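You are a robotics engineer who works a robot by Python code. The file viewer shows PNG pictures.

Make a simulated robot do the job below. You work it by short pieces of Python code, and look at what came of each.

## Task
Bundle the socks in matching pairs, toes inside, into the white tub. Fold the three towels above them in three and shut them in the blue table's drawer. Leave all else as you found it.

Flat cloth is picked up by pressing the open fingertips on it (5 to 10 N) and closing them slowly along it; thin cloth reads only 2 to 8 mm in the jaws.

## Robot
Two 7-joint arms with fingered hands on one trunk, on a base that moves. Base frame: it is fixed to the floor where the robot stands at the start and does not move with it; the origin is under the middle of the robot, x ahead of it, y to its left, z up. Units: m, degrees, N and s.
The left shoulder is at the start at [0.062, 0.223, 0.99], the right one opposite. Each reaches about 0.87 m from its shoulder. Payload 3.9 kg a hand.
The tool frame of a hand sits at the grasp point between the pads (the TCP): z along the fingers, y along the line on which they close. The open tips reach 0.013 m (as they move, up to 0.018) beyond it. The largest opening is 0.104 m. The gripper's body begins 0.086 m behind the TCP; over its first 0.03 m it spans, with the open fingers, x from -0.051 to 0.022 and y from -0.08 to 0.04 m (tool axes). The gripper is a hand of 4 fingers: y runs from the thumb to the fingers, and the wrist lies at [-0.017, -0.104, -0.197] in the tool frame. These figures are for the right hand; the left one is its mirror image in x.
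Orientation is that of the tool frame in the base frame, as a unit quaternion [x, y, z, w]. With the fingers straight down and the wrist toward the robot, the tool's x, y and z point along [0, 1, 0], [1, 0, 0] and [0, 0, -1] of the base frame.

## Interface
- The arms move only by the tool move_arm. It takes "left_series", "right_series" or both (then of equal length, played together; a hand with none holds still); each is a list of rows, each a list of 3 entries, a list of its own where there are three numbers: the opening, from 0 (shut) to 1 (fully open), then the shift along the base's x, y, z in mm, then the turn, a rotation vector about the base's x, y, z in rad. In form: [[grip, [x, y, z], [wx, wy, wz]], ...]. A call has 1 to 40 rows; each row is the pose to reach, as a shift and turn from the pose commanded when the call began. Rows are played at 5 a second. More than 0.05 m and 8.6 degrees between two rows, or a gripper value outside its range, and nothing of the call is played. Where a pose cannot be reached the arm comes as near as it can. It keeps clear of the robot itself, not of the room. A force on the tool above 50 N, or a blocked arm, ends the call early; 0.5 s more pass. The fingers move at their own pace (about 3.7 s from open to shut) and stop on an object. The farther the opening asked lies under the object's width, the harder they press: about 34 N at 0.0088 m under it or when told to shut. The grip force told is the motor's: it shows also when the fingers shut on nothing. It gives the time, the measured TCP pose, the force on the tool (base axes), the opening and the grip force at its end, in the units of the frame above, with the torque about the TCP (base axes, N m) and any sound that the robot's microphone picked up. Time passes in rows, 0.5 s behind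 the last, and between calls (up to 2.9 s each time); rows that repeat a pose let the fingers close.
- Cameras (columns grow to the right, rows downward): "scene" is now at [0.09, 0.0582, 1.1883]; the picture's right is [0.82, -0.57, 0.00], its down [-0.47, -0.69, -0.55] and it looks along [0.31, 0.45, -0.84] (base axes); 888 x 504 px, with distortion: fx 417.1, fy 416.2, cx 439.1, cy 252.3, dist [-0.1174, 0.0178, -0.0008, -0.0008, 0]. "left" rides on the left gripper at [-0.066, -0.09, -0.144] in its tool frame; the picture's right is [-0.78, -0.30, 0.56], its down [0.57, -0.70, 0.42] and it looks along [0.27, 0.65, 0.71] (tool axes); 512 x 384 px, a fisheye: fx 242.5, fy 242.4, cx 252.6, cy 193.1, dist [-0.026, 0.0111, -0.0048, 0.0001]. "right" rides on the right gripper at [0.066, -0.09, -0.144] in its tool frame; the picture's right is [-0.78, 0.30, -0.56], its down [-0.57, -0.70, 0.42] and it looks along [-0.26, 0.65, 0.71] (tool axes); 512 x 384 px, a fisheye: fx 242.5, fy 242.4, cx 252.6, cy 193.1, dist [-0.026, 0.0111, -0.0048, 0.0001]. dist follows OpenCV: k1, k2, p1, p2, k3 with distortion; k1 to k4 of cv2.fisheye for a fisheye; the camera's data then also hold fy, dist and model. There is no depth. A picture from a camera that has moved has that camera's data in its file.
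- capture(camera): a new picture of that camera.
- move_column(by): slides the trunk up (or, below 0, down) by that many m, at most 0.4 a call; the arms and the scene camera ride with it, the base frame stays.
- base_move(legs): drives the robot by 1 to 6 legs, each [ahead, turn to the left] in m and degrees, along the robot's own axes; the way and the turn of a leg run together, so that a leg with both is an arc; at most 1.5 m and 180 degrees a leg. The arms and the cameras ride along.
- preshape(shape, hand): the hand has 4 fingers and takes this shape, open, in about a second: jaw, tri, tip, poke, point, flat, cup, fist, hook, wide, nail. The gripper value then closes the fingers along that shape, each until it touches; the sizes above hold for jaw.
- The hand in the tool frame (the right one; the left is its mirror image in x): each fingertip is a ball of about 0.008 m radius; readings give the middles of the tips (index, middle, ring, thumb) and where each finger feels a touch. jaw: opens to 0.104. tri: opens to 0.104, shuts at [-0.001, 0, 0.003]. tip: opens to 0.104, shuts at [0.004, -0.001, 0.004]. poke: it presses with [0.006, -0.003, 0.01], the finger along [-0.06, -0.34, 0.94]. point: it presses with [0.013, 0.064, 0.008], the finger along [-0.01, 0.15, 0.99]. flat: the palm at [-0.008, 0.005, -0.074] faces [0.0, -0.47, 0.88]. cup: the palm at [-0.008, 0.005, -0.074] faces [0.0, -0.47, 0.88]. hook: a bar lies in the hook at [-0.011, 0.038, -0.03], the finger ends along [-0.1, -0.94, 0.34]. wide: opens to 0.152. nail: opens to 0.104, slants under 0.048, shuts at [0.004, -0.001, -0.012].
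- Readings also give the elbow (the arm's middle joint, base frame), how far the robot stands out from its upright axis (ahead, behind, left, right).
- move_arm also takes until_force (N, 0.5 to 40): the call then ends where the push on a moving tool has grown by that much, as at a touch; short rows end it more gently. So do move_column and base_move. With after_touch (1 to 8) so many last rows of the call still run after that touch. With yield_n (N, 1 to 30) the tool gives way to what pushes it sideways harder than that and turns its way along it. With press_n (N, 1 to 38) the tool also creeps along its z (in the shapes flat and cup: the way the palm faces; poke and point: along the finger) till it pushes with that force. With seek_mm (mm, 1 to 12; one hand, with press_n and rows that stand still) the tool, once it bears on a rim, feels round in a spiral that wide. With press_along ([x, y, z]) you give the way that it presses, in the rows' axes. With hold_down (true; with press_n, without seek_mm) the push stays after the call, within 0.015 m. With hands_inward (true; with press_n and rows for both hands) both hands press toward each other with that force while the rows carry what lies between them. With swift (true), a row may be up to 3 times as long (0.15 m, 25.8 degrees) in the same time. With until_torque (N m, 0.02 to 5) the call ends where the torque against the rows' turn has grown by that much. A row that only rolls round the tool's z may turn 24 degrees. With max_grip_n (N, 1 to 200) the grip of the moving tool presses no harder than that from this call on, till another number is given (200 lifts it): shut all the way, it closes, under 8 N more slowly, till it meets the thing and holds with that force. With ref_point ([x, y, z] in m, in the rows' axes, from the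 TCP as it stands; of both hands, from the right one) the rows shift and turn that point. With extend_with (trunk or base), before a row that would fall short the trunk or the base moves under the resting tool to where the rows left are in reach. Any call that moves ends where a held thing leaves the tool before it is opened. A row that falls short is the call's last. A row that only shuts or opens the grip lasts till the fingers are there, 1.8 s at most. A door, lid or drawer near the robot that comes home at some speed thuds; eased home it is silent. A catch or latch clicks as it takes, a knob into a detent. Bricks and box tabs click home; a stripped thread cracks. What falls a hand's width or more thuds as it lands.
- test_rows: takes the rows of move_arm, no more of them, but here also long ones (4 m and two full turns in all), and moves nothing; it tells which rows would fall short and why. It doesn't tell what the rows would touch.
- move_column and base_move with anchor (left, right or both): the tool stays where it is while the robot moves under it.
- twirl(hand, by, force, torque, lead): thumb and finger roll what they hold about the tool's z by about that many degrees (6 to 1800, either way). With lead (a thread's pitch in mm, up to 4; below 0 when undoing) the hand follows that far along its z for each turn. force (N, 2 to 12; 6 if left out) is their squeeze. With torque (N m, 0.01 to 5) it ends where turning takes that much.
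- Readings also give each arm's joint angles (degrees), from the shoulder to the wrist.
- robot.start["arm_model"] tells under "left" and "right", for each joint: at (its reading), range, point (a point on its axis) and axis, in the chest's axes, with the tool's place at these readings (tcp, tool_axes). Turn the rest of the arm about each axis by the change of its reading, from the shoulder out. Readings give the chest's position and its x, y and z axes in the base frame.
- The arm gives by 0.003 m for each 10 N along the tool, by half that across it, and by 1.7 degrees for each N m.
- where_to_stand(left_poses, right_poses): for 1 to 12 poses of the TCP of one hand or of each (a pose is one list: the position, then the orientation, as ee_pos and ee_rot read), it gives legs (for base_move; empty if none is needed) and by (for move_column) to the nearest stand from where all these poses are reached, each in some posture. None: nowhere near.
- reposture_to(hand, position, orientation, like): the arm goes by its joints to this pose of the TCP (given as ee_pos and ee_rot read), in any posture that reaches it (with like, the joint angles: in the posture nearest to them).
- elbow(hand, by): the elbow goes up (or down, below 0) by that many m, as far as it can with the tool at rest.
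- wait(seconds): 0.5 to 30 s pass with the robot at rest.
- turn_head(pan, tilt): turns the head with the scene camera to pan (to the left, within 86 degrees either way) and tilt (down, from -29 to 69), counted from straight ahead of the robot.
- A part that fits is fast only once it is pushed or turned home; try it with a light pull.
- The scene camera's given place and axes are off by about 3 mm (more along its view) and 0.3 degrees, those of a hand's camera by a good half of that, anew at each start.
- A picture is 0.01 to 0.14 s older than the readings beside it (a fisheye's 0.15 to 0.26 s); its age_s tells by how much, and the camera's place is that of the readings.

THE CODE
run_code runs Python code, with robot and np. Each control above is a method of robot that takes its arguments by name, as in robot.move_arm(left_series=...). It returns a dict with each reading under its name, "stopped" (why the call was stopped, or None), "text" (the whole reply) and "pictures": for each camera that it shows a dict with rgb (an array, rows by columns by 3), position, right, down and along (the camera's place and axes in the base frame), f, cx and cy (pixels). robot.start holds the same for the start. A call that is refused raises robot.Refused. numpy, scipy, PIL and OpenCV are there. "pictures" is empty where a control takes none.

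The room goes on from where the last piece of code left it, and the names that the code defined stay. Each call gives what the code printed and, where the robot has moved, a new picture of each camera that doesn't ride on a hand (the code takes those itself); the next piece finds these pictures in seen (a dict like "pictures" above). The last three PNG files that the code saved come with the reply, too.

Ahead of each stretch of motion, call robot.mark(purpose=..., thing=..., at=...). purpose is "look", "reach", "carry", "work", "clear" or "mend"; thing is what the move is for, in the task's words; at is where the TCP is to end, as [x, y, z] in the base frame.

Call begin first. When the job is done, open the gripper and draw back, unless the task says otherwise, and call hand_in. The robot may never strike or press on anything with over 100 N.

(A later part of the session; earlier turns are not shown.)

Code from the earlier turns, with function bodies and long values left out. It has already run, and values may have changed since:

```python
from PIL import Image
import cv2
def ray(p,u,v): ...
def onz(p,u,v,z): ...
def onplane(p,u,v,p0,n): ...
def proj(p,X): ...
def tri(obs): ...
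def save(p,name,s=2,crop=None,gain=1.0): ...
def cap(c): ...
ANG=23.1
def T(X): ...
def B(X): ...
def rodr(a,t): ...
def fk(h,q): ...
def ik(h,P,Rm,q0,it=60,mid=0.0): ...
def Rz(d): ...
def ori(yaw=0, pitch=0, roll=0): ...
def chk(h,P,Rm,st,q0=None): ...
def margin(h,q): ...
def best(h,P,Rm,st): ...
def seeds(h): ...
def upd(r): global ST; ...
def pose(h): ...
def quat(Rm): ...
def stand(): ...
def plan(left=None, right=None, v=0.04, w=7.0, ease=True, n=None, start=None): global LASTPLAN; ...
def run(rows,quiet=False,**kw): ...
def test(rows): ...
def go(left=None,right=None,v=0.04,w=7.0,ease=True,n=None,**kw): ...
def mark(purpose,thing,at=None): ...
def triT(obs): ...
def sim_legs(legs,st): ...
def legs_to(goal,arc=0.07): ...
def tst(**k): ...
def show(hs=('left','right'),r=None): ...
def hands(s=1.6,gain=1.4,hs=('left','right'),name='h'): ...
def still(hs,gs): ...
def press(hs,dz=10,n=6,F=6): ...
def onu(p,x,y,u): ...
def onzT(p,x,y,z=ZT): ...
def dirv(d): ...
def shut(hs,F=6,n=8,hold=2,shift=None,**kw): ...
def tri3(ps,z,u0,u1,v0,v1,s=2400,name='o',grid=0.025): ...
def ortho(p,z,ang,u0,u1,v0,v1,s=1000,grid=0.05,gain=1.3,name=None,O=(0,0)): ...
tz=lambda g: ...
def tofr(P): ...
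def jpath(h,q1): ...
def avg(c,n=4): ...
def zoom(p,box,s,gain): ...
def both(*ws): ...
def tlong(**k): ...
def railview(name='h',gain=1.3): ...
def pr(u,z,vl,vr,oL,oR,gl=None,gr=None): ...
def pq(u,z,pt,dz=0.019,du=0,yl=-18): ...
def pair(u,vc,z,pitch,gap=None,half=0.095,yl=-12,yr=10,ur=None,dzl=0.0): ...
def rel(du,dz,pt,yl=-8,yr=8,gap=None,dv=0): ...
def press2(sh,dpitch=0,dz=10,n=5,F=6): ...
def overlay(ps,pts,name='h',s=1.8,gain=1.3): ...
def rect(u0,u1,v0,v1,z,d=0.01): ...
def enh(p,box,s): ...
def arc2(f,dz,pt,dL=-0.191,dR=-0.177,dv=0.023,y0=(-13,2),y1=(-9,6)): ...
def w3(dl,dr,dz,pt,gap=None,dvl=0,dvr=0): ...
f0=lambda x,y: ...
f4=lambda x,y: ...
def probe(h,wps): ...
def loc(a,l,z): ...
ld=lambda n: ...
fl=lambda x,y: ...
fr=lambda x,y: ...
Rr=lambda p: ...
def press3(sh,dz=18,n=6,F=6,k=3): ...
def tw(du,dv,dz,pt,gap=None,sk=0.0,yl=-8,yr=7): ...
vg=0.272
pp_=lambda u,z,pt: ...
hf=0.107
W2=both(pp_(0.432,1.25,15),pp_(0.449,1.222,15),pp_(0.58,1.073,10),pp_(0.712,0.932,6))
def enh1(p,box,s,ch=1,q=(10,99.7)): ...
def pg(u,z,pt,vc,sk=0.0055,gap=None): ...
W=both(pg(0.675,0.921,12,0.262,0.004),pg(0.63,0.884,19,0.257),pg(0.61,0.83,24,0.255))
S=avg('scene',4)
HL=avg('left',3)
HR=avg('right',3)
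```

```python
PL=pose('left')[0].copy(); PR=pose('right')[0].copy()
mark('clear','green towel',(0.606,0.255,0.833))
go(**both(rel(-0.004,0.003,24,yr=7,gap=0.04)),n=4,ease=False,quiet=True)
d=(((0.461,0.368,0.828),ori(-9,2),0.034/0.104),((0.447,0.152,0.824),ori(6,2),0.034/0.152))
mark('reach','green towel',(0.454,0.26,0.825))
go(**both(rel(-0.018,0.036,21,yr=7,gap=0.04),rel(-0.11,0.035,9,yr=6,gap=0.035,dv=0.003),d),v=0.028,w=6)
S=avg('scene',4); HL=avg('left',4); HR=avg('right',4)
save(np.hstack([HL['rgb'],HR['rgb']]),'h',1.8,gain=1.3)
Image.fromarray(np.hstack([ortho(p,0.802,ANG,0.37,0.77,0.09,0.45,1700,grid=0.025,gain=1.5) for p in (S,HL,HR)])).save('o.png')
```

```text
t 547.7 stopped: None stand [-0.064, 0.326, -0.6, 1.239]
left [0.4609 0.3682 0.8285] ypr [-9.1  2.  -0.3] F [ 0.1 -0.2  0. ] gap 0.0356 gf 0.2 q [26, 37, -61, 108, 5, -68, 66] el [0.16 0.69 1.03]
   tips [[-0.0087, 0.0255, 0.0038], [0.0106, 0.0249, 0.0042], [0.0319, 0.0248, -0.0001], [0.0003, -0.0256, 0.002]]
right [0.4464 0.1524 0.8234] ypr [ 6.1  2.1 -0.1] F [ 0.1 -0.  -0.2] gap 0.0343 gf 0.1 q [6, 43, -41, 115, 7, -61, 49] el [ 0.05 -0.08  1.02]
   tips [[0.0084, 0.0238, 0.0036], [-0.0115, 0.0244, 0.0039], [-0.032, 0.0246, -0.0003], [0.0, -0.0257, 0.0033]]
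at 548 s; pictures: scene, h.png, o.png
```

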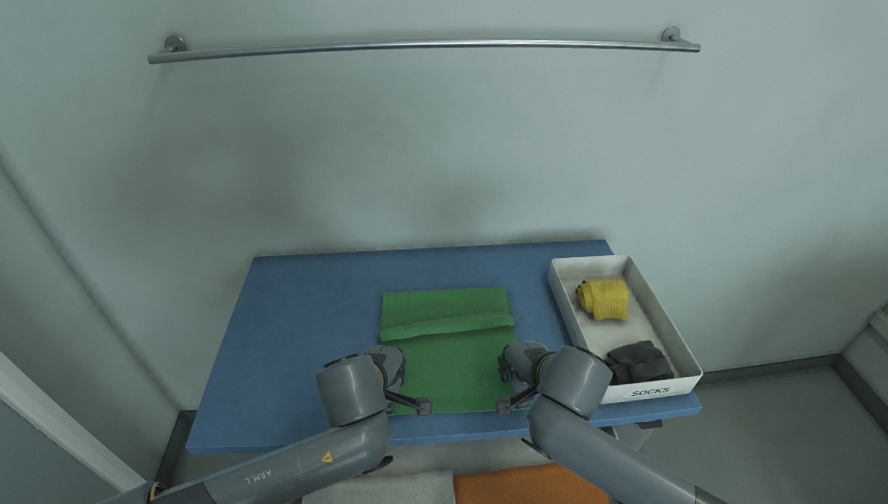

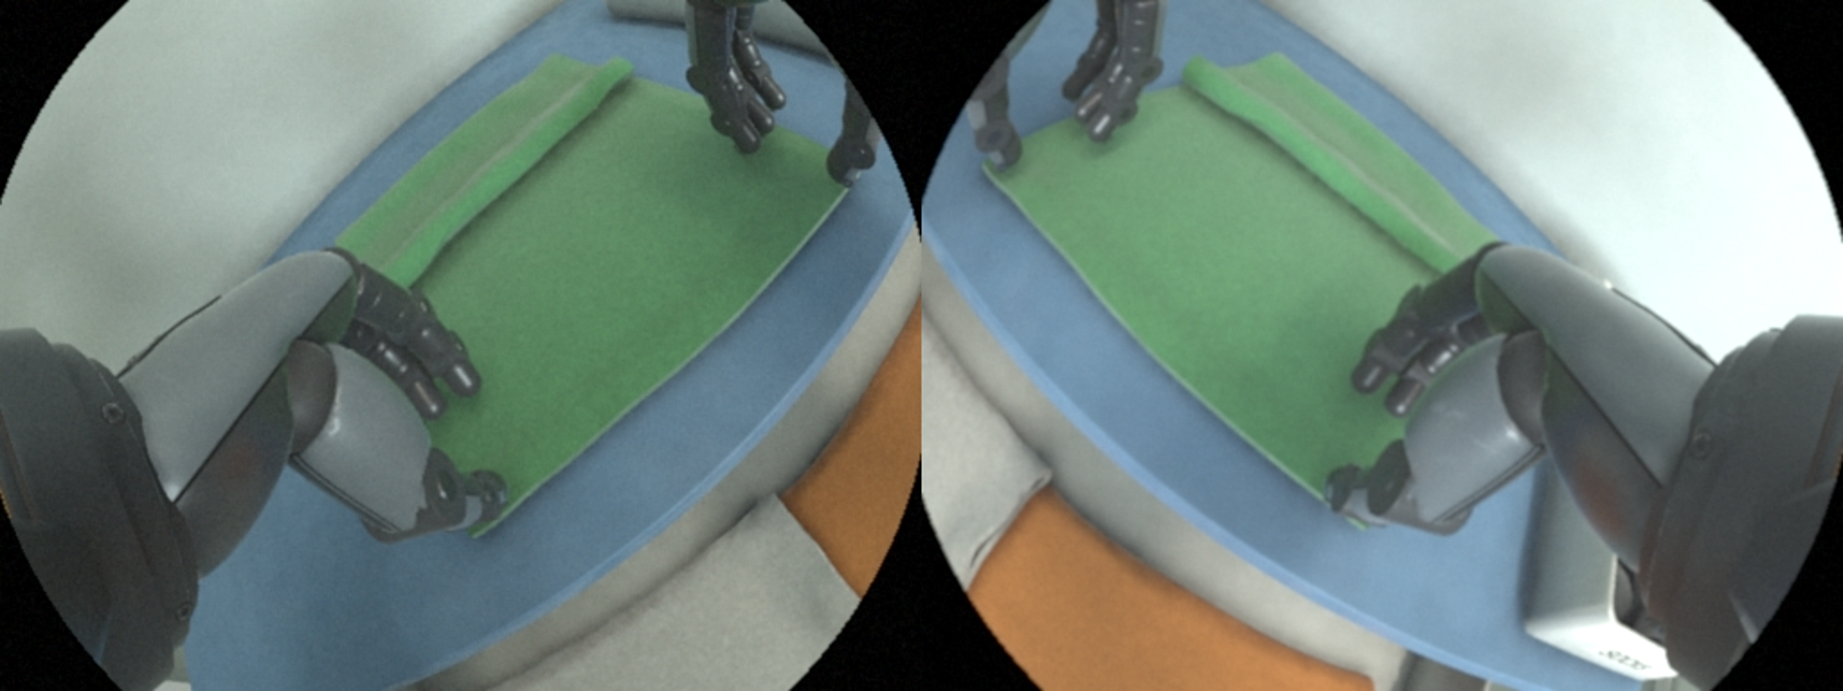

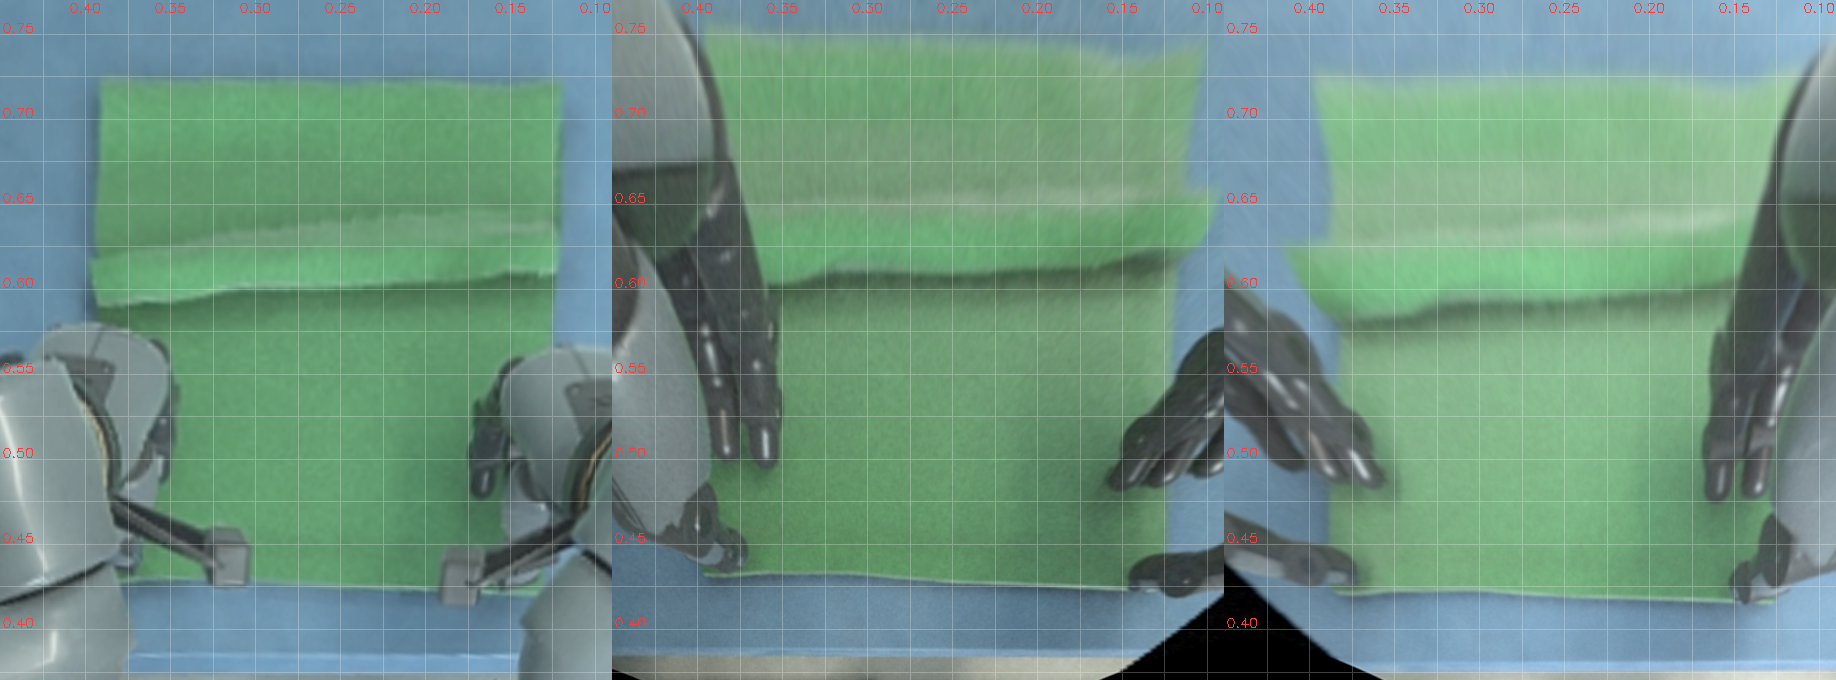

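```python
S=avg('scene',10); HL=avg('left',10); HR=avg('right',10)
a=zoom(HL,(230,15,370,135),6.5,1.5); b=zoom(HR,(130,15,270,135),6.5,1.2); c=zoom(S,(370,280,530,355),1820/160,1.8)
Image.fromarray(np.vstack([np.hstack([a,b]),c[:, :1820]])).save('h.png')
```

```text
at 548 s; pictures: h.png
```

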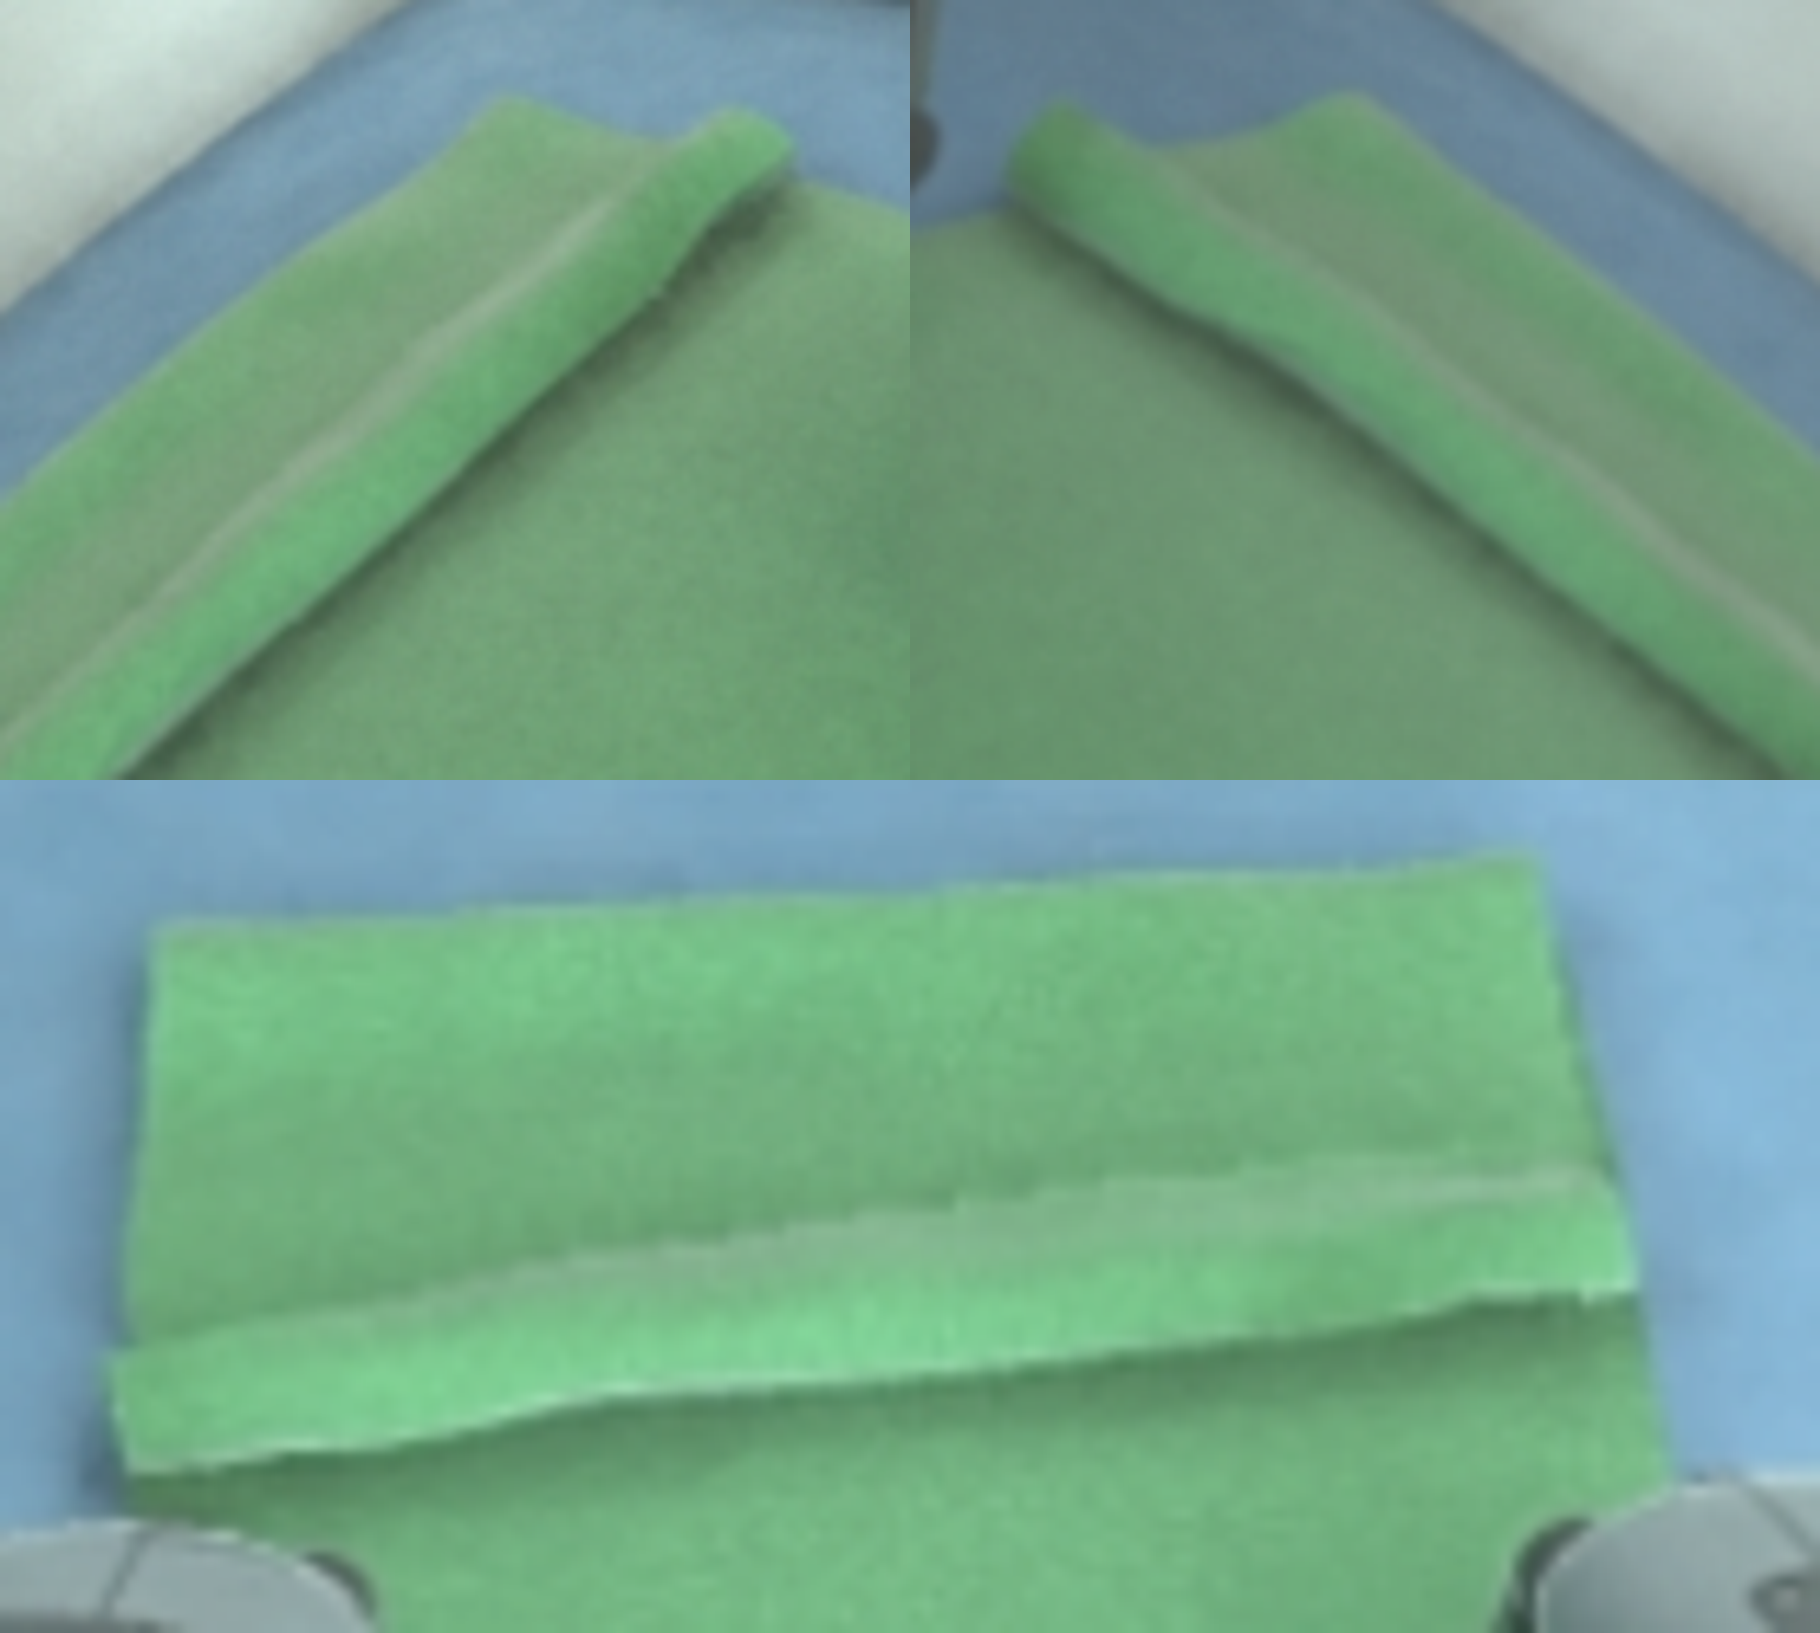

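```python
def sw(u,zl,zr,pt,vl=0.352,vr=0.157): return ((u+0.004,vl,zl),ori(-9,pt),None),((u,vr,zr),ori(7,pt),None)
W=both(sw(0.52,0.858,0.854,3,0.364,0.154),sw(0.66,0.862,0.858,4),sw(0.69,0.842,0.838,4),sw(0.676,0.827,0.823,3))
W2=both(sw(0.61,0.8262,0.8222,2),sw(0.545,0.8275,0.8235,2),d)
tlong(left=W['left']+W2['left'],right=W['right']+W2['right'])
mark('mend','green towel',(0.678,0.255,0.825))
go(**W,v=0.03,quiet=False)
mark('mend','green towel',(0.454,0.26,0.825))
go(**W2,v=0.018)
S=avg('scene',5); HL=avg('left',4); HR=avg('right',4)
save(np.hstack([HL['rgb'],HR['rgb']]),'h',1.8,gain=1.3)
Image.fromarray(np.hstack([ortho(p,0.802,ANG,0.37,0.77,0.09,0.45,1700,grid=0.025,gain=1.5) for p in (S,HL,HR)])).save('o.png')
```

```text
['every row is in reach']
t 550.6 stopped: None stand [-0.064, 0.326, -0.6, 1.239]
left [0.6799 0.3522 0.8266] ypr [-8.7  3.   0.2] F [-0.3 -0.2  0.3] gap 0.0356 gf 0.1 q [55, 14, -60, 49, 26, -45, 49] el [0.27 0.55 1.09]
   tips [[-0.0087, 0.0255, 0.0038], [0.0106, 0.0249, 0.0042], [0.0319, 0.0248, -0.0001], [0.0003, -0.0256, 0.002]]
right [0.6756 0.1574 0.8235] ypr [7.1 2.7 0.5] F [ 0.1 -0.1  0.1] gap 0.0343 gf 0.1 q [44, 24, -43, 59, 28, -46, 32] el [0.23 0.03 1.06]
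   tips [[0.0084, 0.0238, 0.0036], [-0.0115, 0.0244, 0.0039], [-0.032, 0.0246, -0.0003], [0.0, -0.0257, 0.0033]]
t 553.9 stopped: None stand [-0.064, 0.326, -0.6, 1.238]
left [0.4613 0.3681 0.8282] ypr [-9.1  1.8 -0.3] F [ 0.1 -0.5  0.2] gap 0.0359 gf 0.0 q [26, 37, -61, 108, 5, -68, 65] el [0.16 0.69 1.03]
   tips [[-0.0087, 0.0255, 0.0038], [0.0112, 0.026, 0.0043], [0.0319, 0.0248, -0.0001], [0.0003, -0.0256, 0.002]]
right [0.4474 0.1515 0.8243] ypr [ 6.1  2.3 -0. ] F [ 0.  -0.2 -0.2] gap 0.0343 gf 0.0 q [6, 43, -40, 115, 7, -61, 49] el [ 0.05 -0.08  1.02]
   tips [[0.0084, 0.0238, 0.0036], [-0.0115, 0.0244, 0.0039], [-0.032, 0.0246, -0.0003], [0.0, -0.0257, 0.0033]]
at 554 s; pictures: scene, h.png, o.png
```

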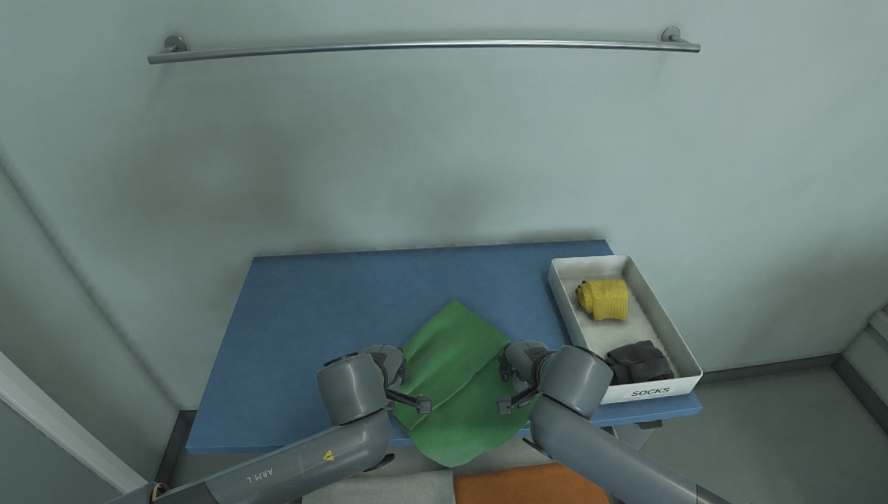

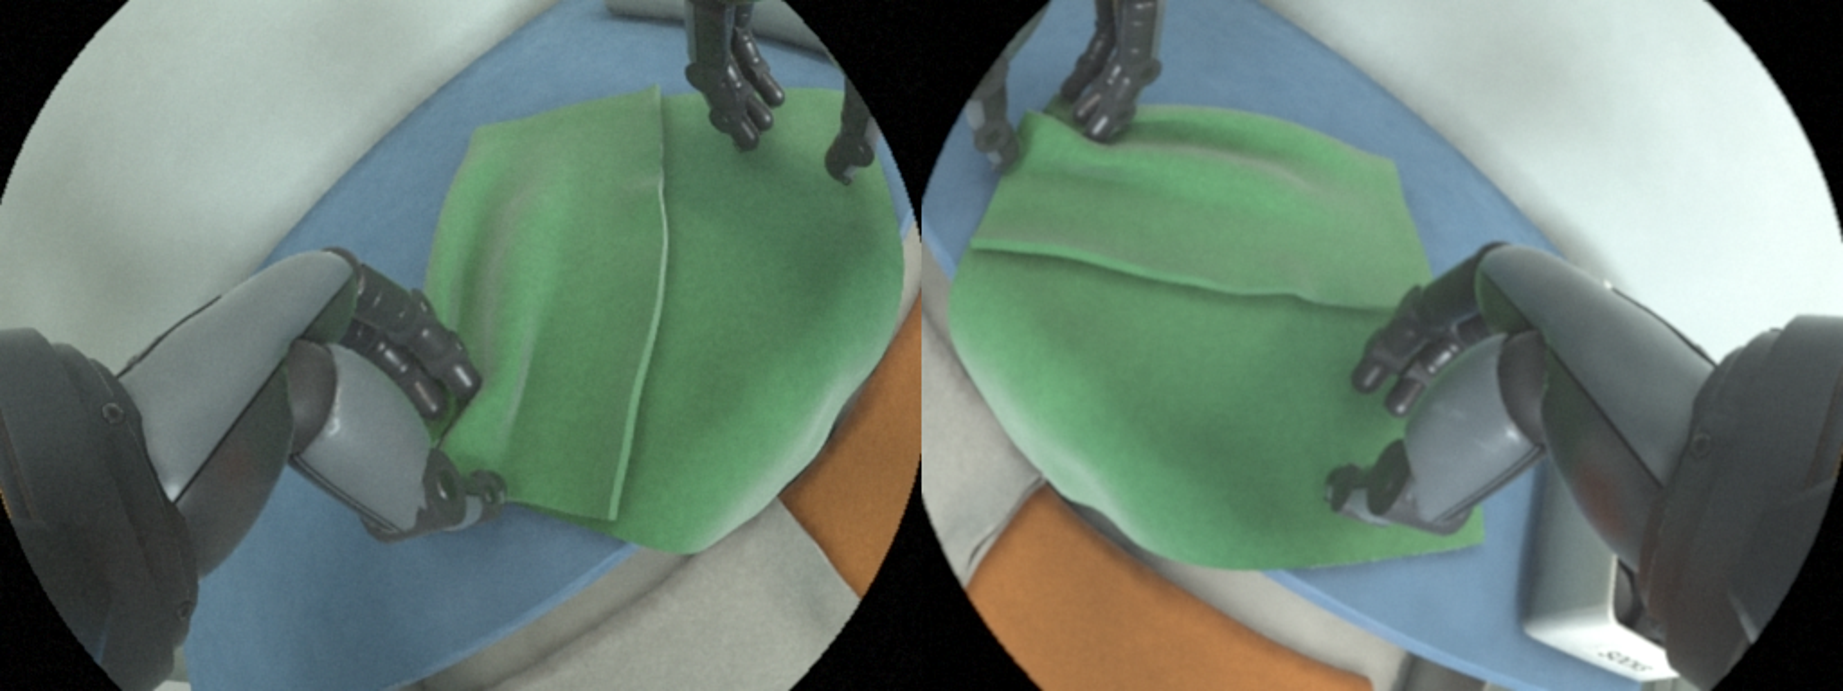

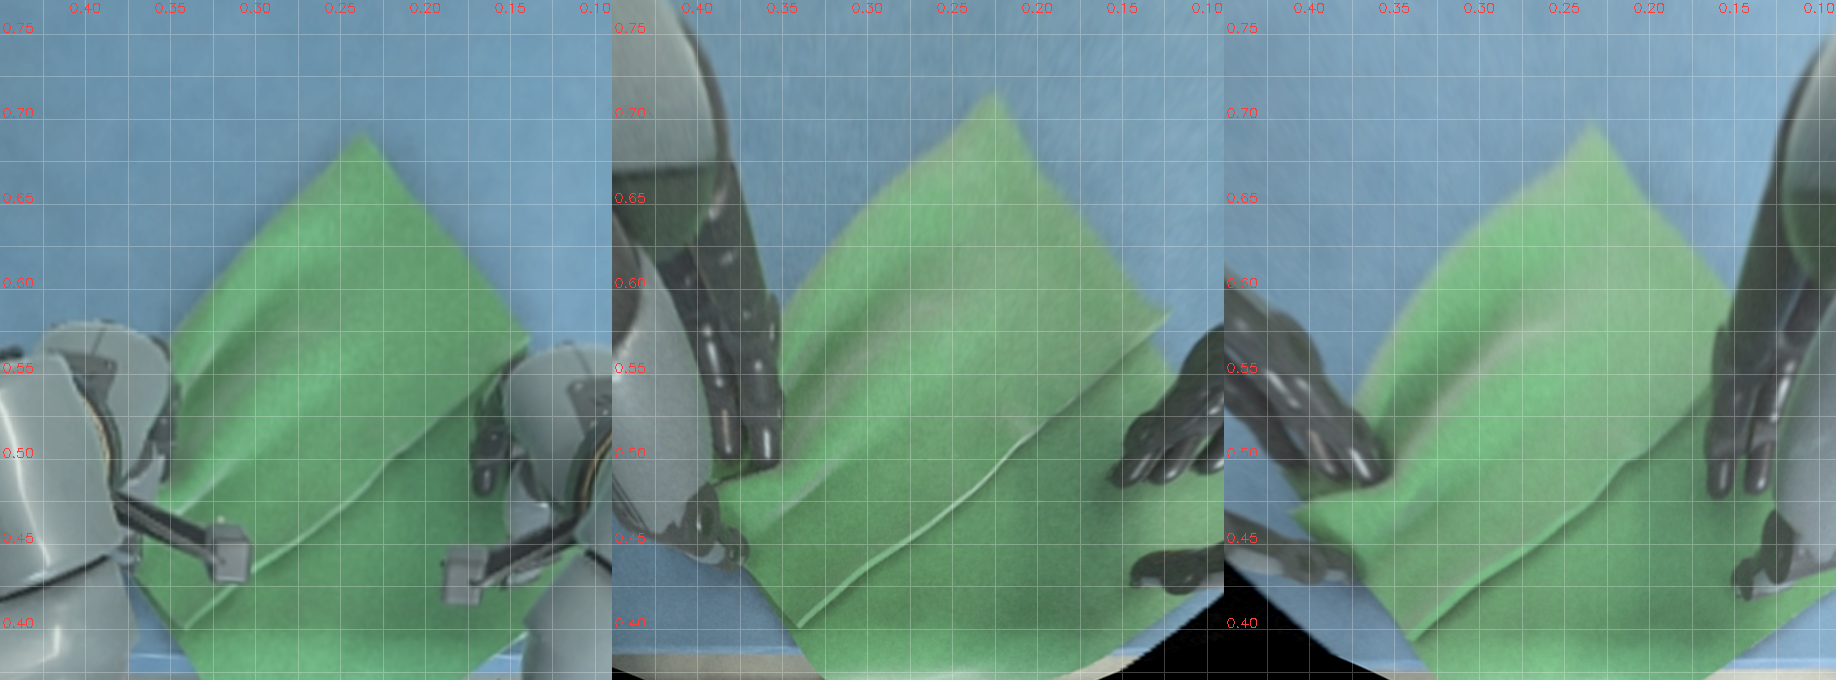

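```python
PL=pose('left')[0].copy(); PR=pose('right')[0].copy()
W=dict(left=[(PL+[0.008,0.002,0.03],ori(-6,2),None),((0.488,0.376,0.86),ori(10,2),None),((0.50,0.377,0.846),ori(20,2),None)],
       right=[(PR+[0.02,0.005,0.025],ori(10,2),None),((0.58,0.21,0.855),ori(30,2),None),((0.634,0.232,0.84),ori(40,2),None)])
tst(**W)
mark('mend','green towel',(0.567,0.305,0.843))
go(**W,v=0.03,w=6)
S=avg('scene',5); HL=avg('left',4); HR=avg('right',4)
save(np.hstack([HL['rgb'],HR['rgb']]),'h',1.8,gain=1.3)
Image.fromarray(np.hstack([ortho(p,0.802,ANG,0.30,0.74,0.02,0.48,1350,grid=0.025,gain=1.5) for p in (S,HL,HR)])).save('o.png')
```

```text
7 ['every row is in reach']
t 556.6 stopped: None stand [-0.064, 0.326, -0.6, 1.239]
left [0.4996 0.3769 0.8452] ypr [20.1  2.1  0.3] F [-0.4 -0.2  0.1] gap 0.0359 gf 0.1 q [31, 25, -58, 98, 0, -88, 85] el [0.18 0.63 1.02]
   tips [[-0.0087, 0.0255, 0.0038], [0.0112, 0.026, 0.0043], [0.0319, 0.0248, -0.0001], [0.0003, -0.0256, 0.002]]
right [0.6338 0.2322 0.8402] ypr [39.8  1.7 -0.4] F [-0.3 -0.2  0.1] gap 0.0343 gf 0.0 q [46, 29, -49, 69, 55, -46, -3] el [0.24 0.01 1.08]
   tips [[0.0084, 0.0238, 0.0036], [-0.0115, 0.0244, 0.0039], [-0.032, 0.0246, -0.0003], [0.0, -0.0257, 0.0033]]
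at 557 s; pictures: scene, h.png, o.png
```

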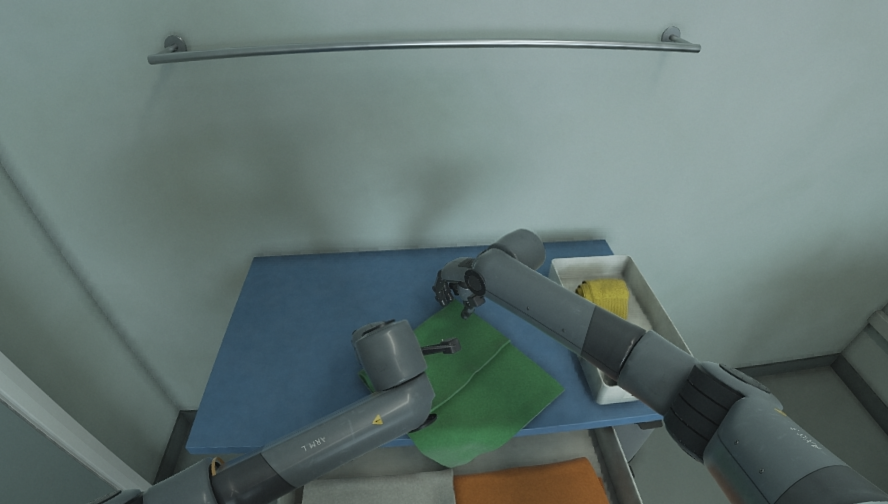

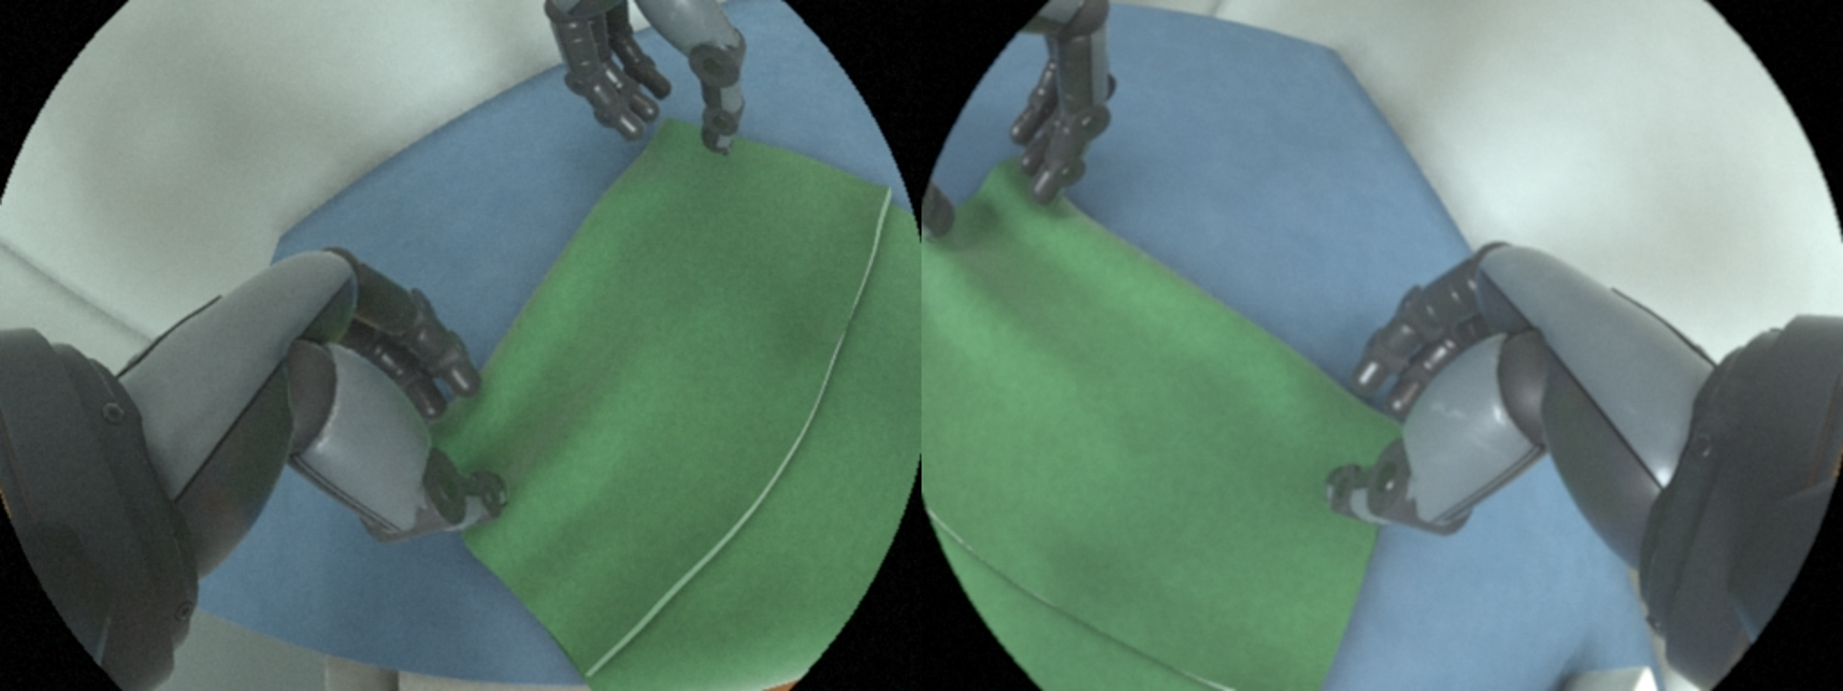

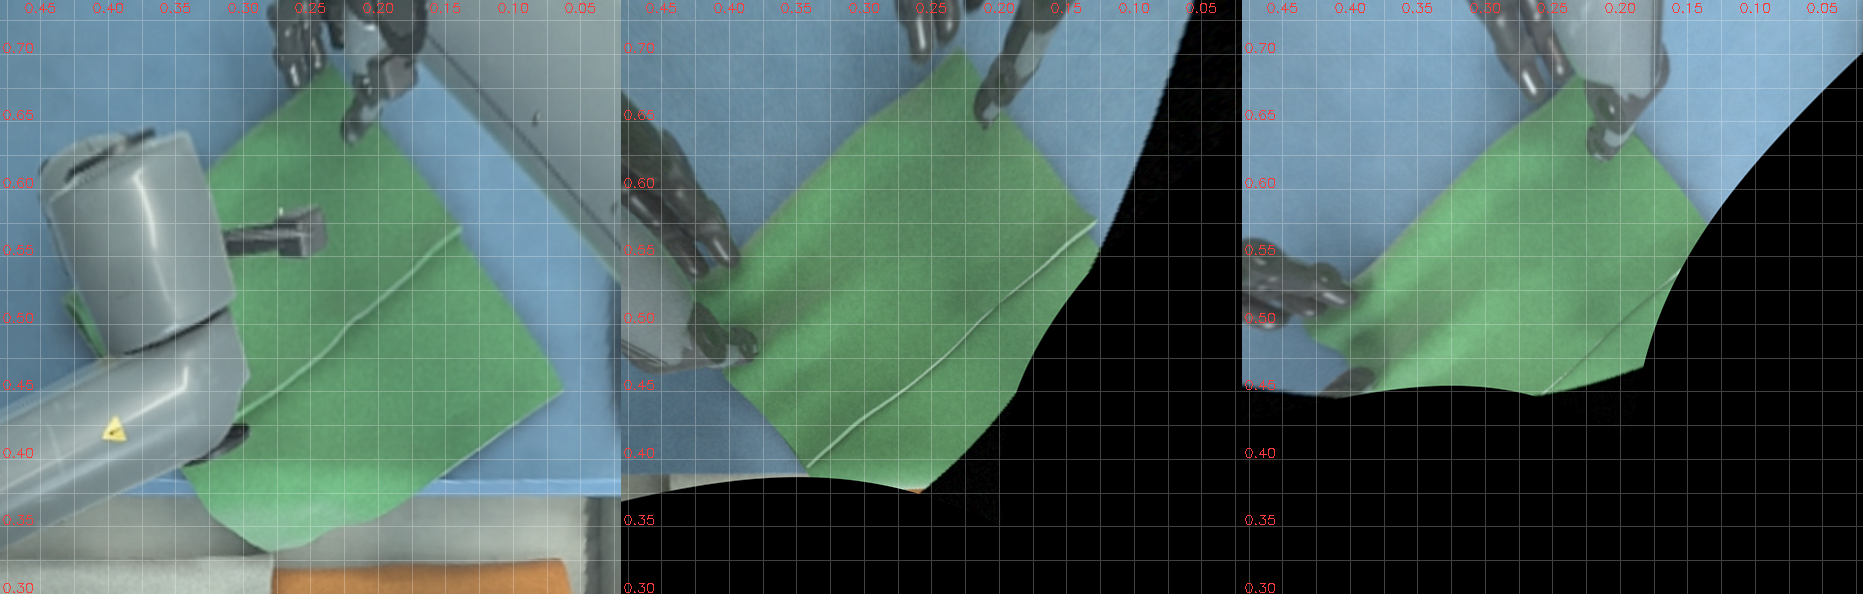

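```python
nn=np.array([0.755,0.656,0])
mark('mend','green towel',(0.561,0.30,0.817))
press3({'left':list(-0.008*nn),'right':list(-0.008*nn)},dz=21,n=6,F=3.5)
PL=pose('left')[0].copy(); PR=pose('right')[0].copy(); RL_=pose('left')[1]; RR_=pose('right')[1]
M0=np.array([0.485,0.24,0]); M1=np.array([0.566,0.278,0])
def rig(f):
    Q=Rz(-41*f); M=M0+(M1-M0)*f
    return (M+Q@(PL-M0),Q@RL_,None),(M+Q@(PR-M0),Q@RR_,None)
W=both(*[rig(f) for f in (0.25,0.5,0.75,1.0)])
print(W['left'][-1][0],W['right'][-1][0]); tst(**W)
```

```text
t 558.0 stopped: None stand [-0.064, 0.326, -0.6, 1.239]
left [0.4937 0.3712 0.8196] ypr [20.   2.2  0.2] F [ 0.4 -0.1  3.5] gap 0.0359 gf 0.1 q [29, 24, -60, 94, -2, -85, 86] el [0.17 0.63 1.01]
   tips [[-0.0087, 0.0255, 0.0038], [0.0101, 0.0247, 0.0036], [0.0319, 0.0248, -0.0001], [0.0003, -0.0256, 0.002]]
right [0.6279 0.227  0.8158] ypr [39.8  2.  -0.5] F [ 0.6 -0.1  3.7] gap 0.0343 gf 0.1 q [45, 28, -49, 67, 54, -44, -5] el [0.23 0.01 1.07]
   tips [[0.0092, 0.0246, 0.0042], [-0.0115, 0.0244, 0.0039], [-0.032, 0.0246, -0.0003], [0.0006, -0.0243, 0.0035]]
  | left_mean force: [0.4, 0.0, 2.03]
  | right_mean force: [0.57, 0.32, 3.22]
[0.65861841 0.37127739 0.8196    ] [0.66536806 0.17445653 0.8158    ]
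8 ['every row is in reach']
at 558 s; pictures: scene
```

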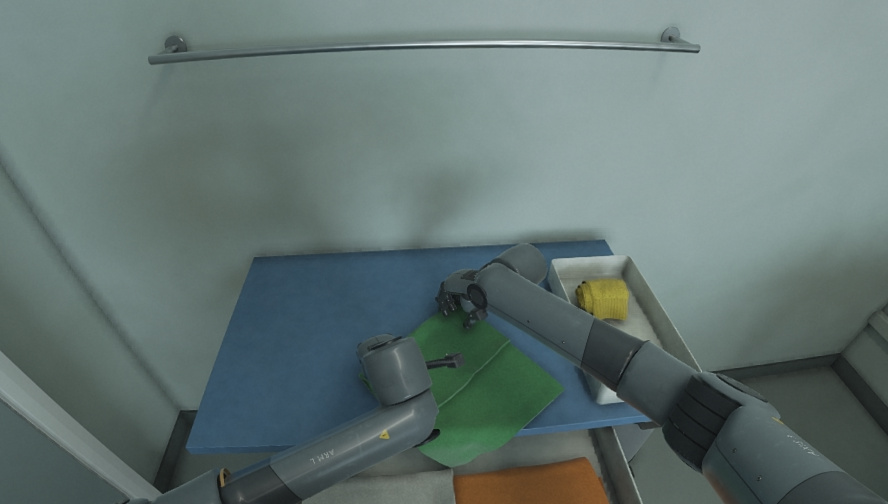

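```python
mark('mend','green towel',(0.662,0.273,0.817))
go(**W,v=0.013,w=3.2,press_n=3.5,press_along=[0,0,-1])
S=avg('scene',5); HL=avg('left',4); HR=avg('right',4)
save(np.hstack([HL['rgb'],HR['rgb']]),'h',1.8,gain=1.3)
Image.fromarray(np.hstack([ortho(p,0.802,ANG,0.35,0.77,0.09,0.46,1650,grid=0.025,gain=1.5) for p in (S,HL,HR)])).save('o.png')
```

```text
t 561.7 stopped: None stand [-0.064, 0.326, -0.6, 1.239]
left [0.6579 0.3714 0.8209] ypr [-20.9   2.    0.2] F [-0.8 -0.3  2.9] gap 0.0356 gf 0.1 q [52, 22, -60, 59, 37, -42, 34] el [0.26 0.59 1.08]
   tips [[-0.009, 0.0261, 0.0027], [0.0101, 0.0247, 0.0036], [0.0319, 0.0248, -0.0001], [0.0003, -0.0256, 0.002]]
right [0.6657 0.1754 0.8152] ypr [-1.2  2.2 -0.2] F [0.1 0.3 4.2] gap 0.027 gf 1.6 q [43, 20, -44, 58, 17, -50, 45] el [0.23 0.05 1.05]
   tips [[0.0088, 0.0217, 0.0043], [-0.0102, 0.0213, 0.004], [-0.031, 0.0164, -0.0001], [0.0009, -0.0187, 0.0015]]
at 562 s; pictures: scene, h.png, o.png
```

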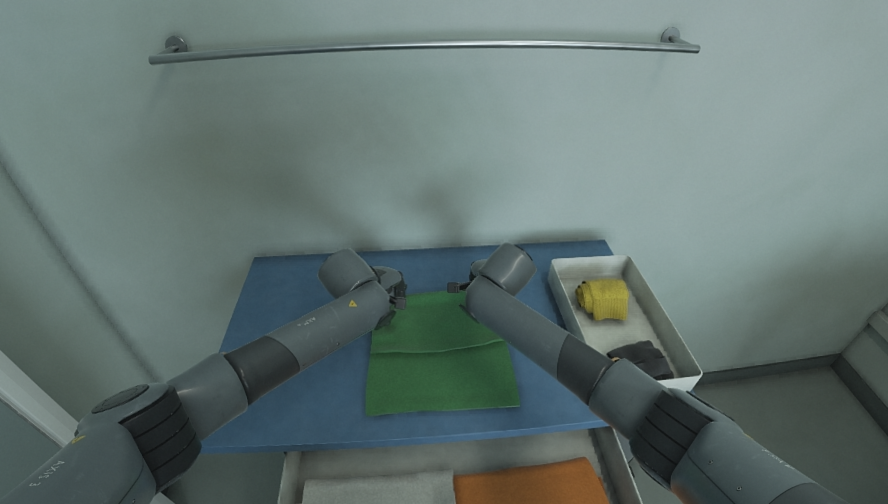

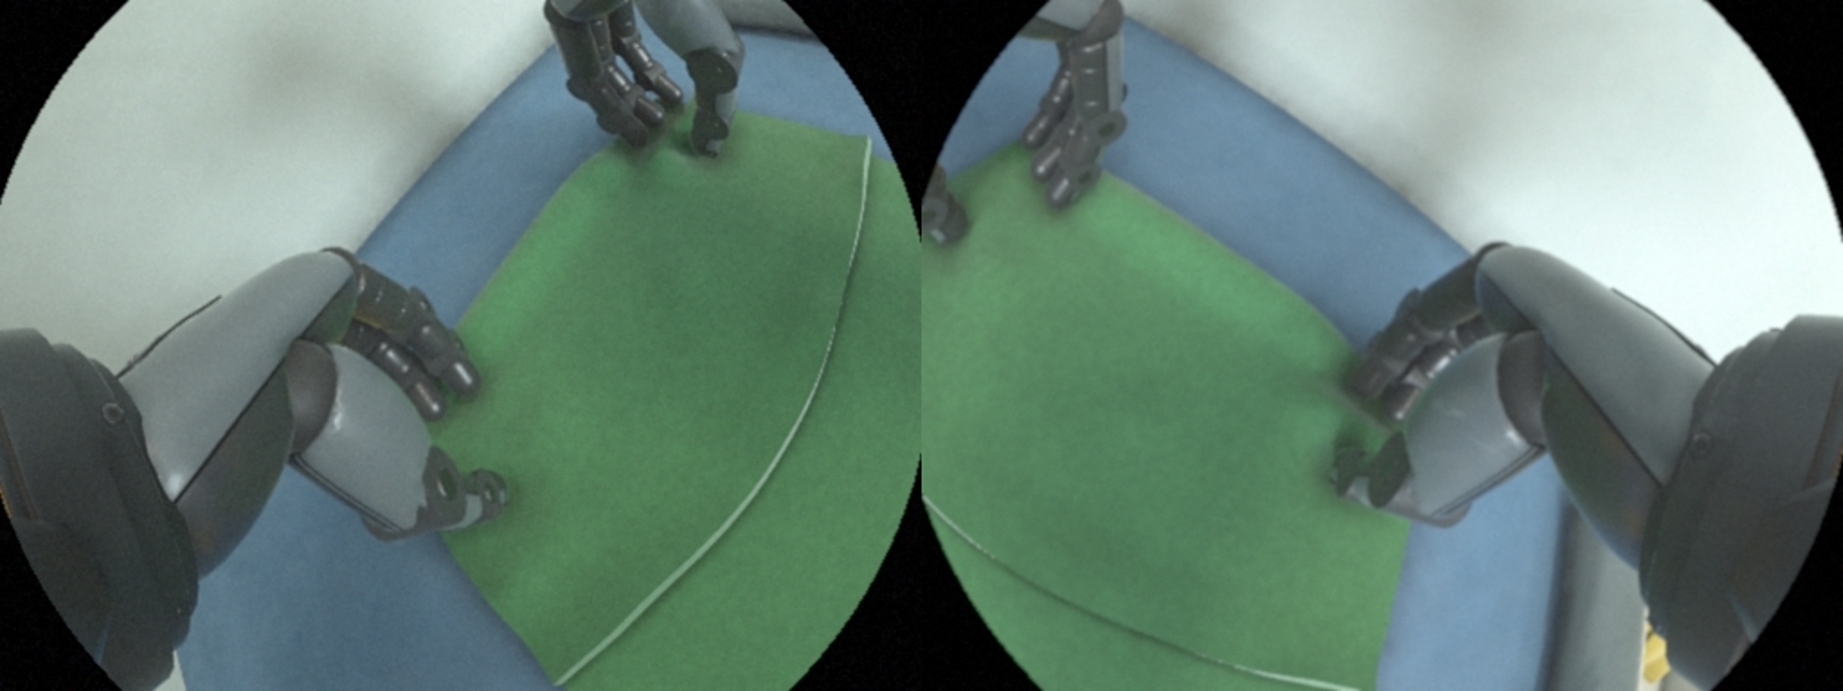

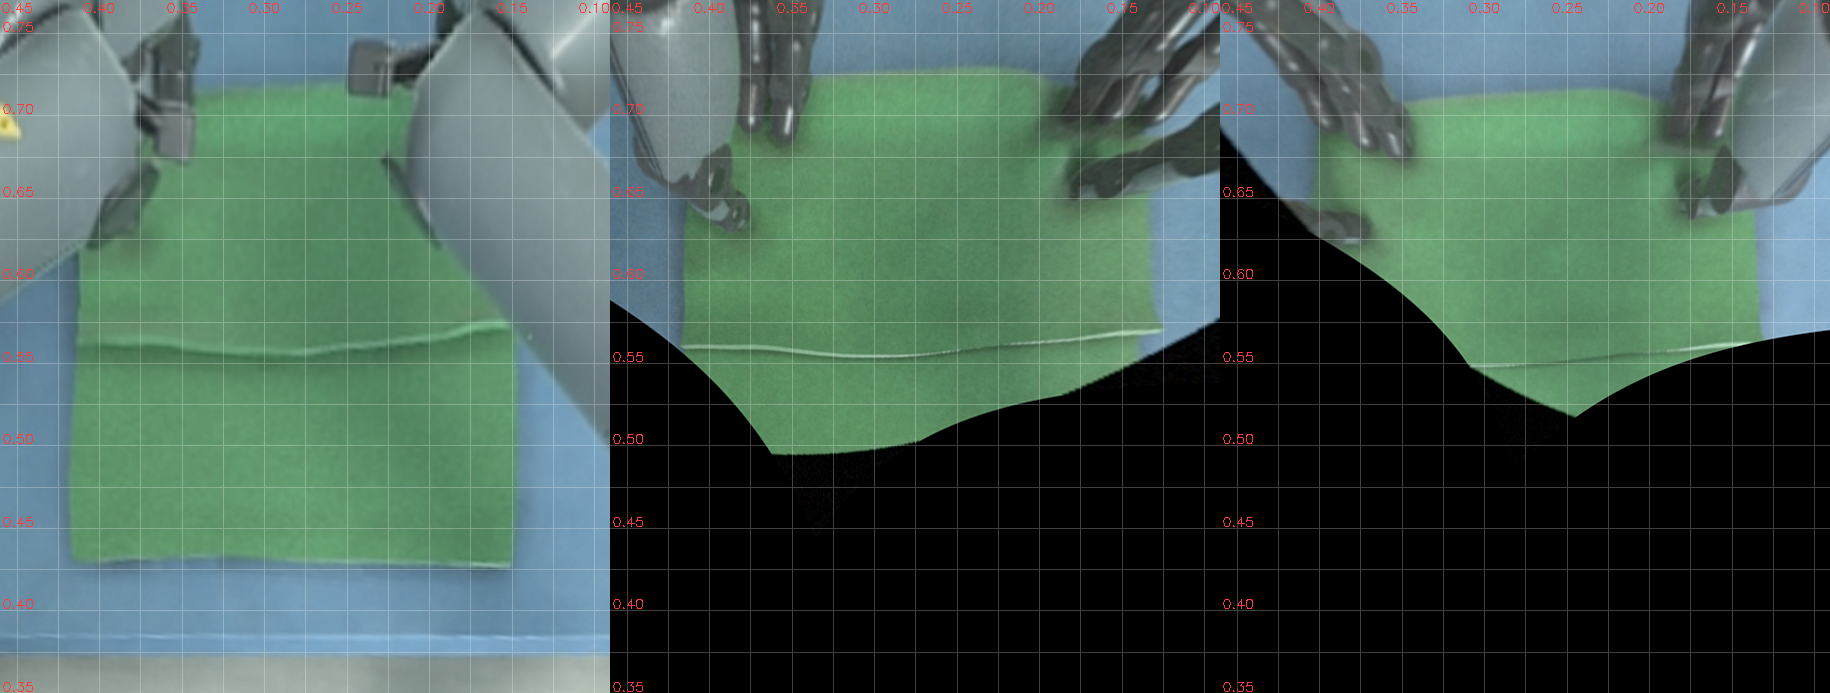

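```python
PL=pose('left')[0].copy(); PR=pose('right')[0].copy()
gl=0.031/0.104; gr=0.031/0.152
W=dict(left=[(PL+[-0.002,0,0.035],ori(-20,2),None),((0.52,0.383,0.86),ori(-11,2),gl),((0.459,0.386,0.829),ori(-8,2),gl)],
       right=[(PR+[-0.002,0,0.035],ori(0,2),None),((0.515,0.173,0.856),ori(5,2),gr),((0.450,0.172,0.825),ori(7,2),gr)])
mark('reach','green towel',(0.455,0.279,0.827))
go(**W,v=0.028,w=6)
S=avg('scene',5); HL=avg('left',4); HR=avg('right',4)
save(np.hstack([HL['rgb'],HR['rgb']]),'h',1.8,gain=1.3)
Image.fromarray(np.hstack([ortho(p,0.802,ANG,0.37,0.77,0.09,0.46,1650,grid=0.025,gain=1.5) for p in (S,HL,HR)])).save('o.png')
```

```text
t 564.7 stopped: None stand [-0.064, 0.326, -0.6, 1.239]
left [0.4594 0.3857 0.8271] ypr [-8.   1.9 -0.1] F [-0.  -0.5  0.2] gap 0.0315 gf 0.2 q [24, 39, -60, 110, 5, -67, 66] el [0.15 0.7  1.03]
   tips [[-0.0094, 0.0242, 0.0046], [0.0107, 0.0239, 0.0041], [0.0307, 0.0231, 0.0], [0.0004, -0.0232, 0.0031]]
right [0.4497 0.1706 0.8222] ypr [ 7.2  1.6 -0. ] F [ 0.2 -0.2 -0.3] gap 0.0335 gf 0.0 q [8, 40, -41, 114, 6, -62, 47] el [ 0.06 -0.06  1.01]
   tips [[0.0091, 0.0231, 0.0041], [-0.012, 0.0232, 0.0046], [-0.0321, 0.024, 0.0], [0.0003, -0.0247, 0.0014]]
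at 565 s; pictures: scene, h.png, o.png
```

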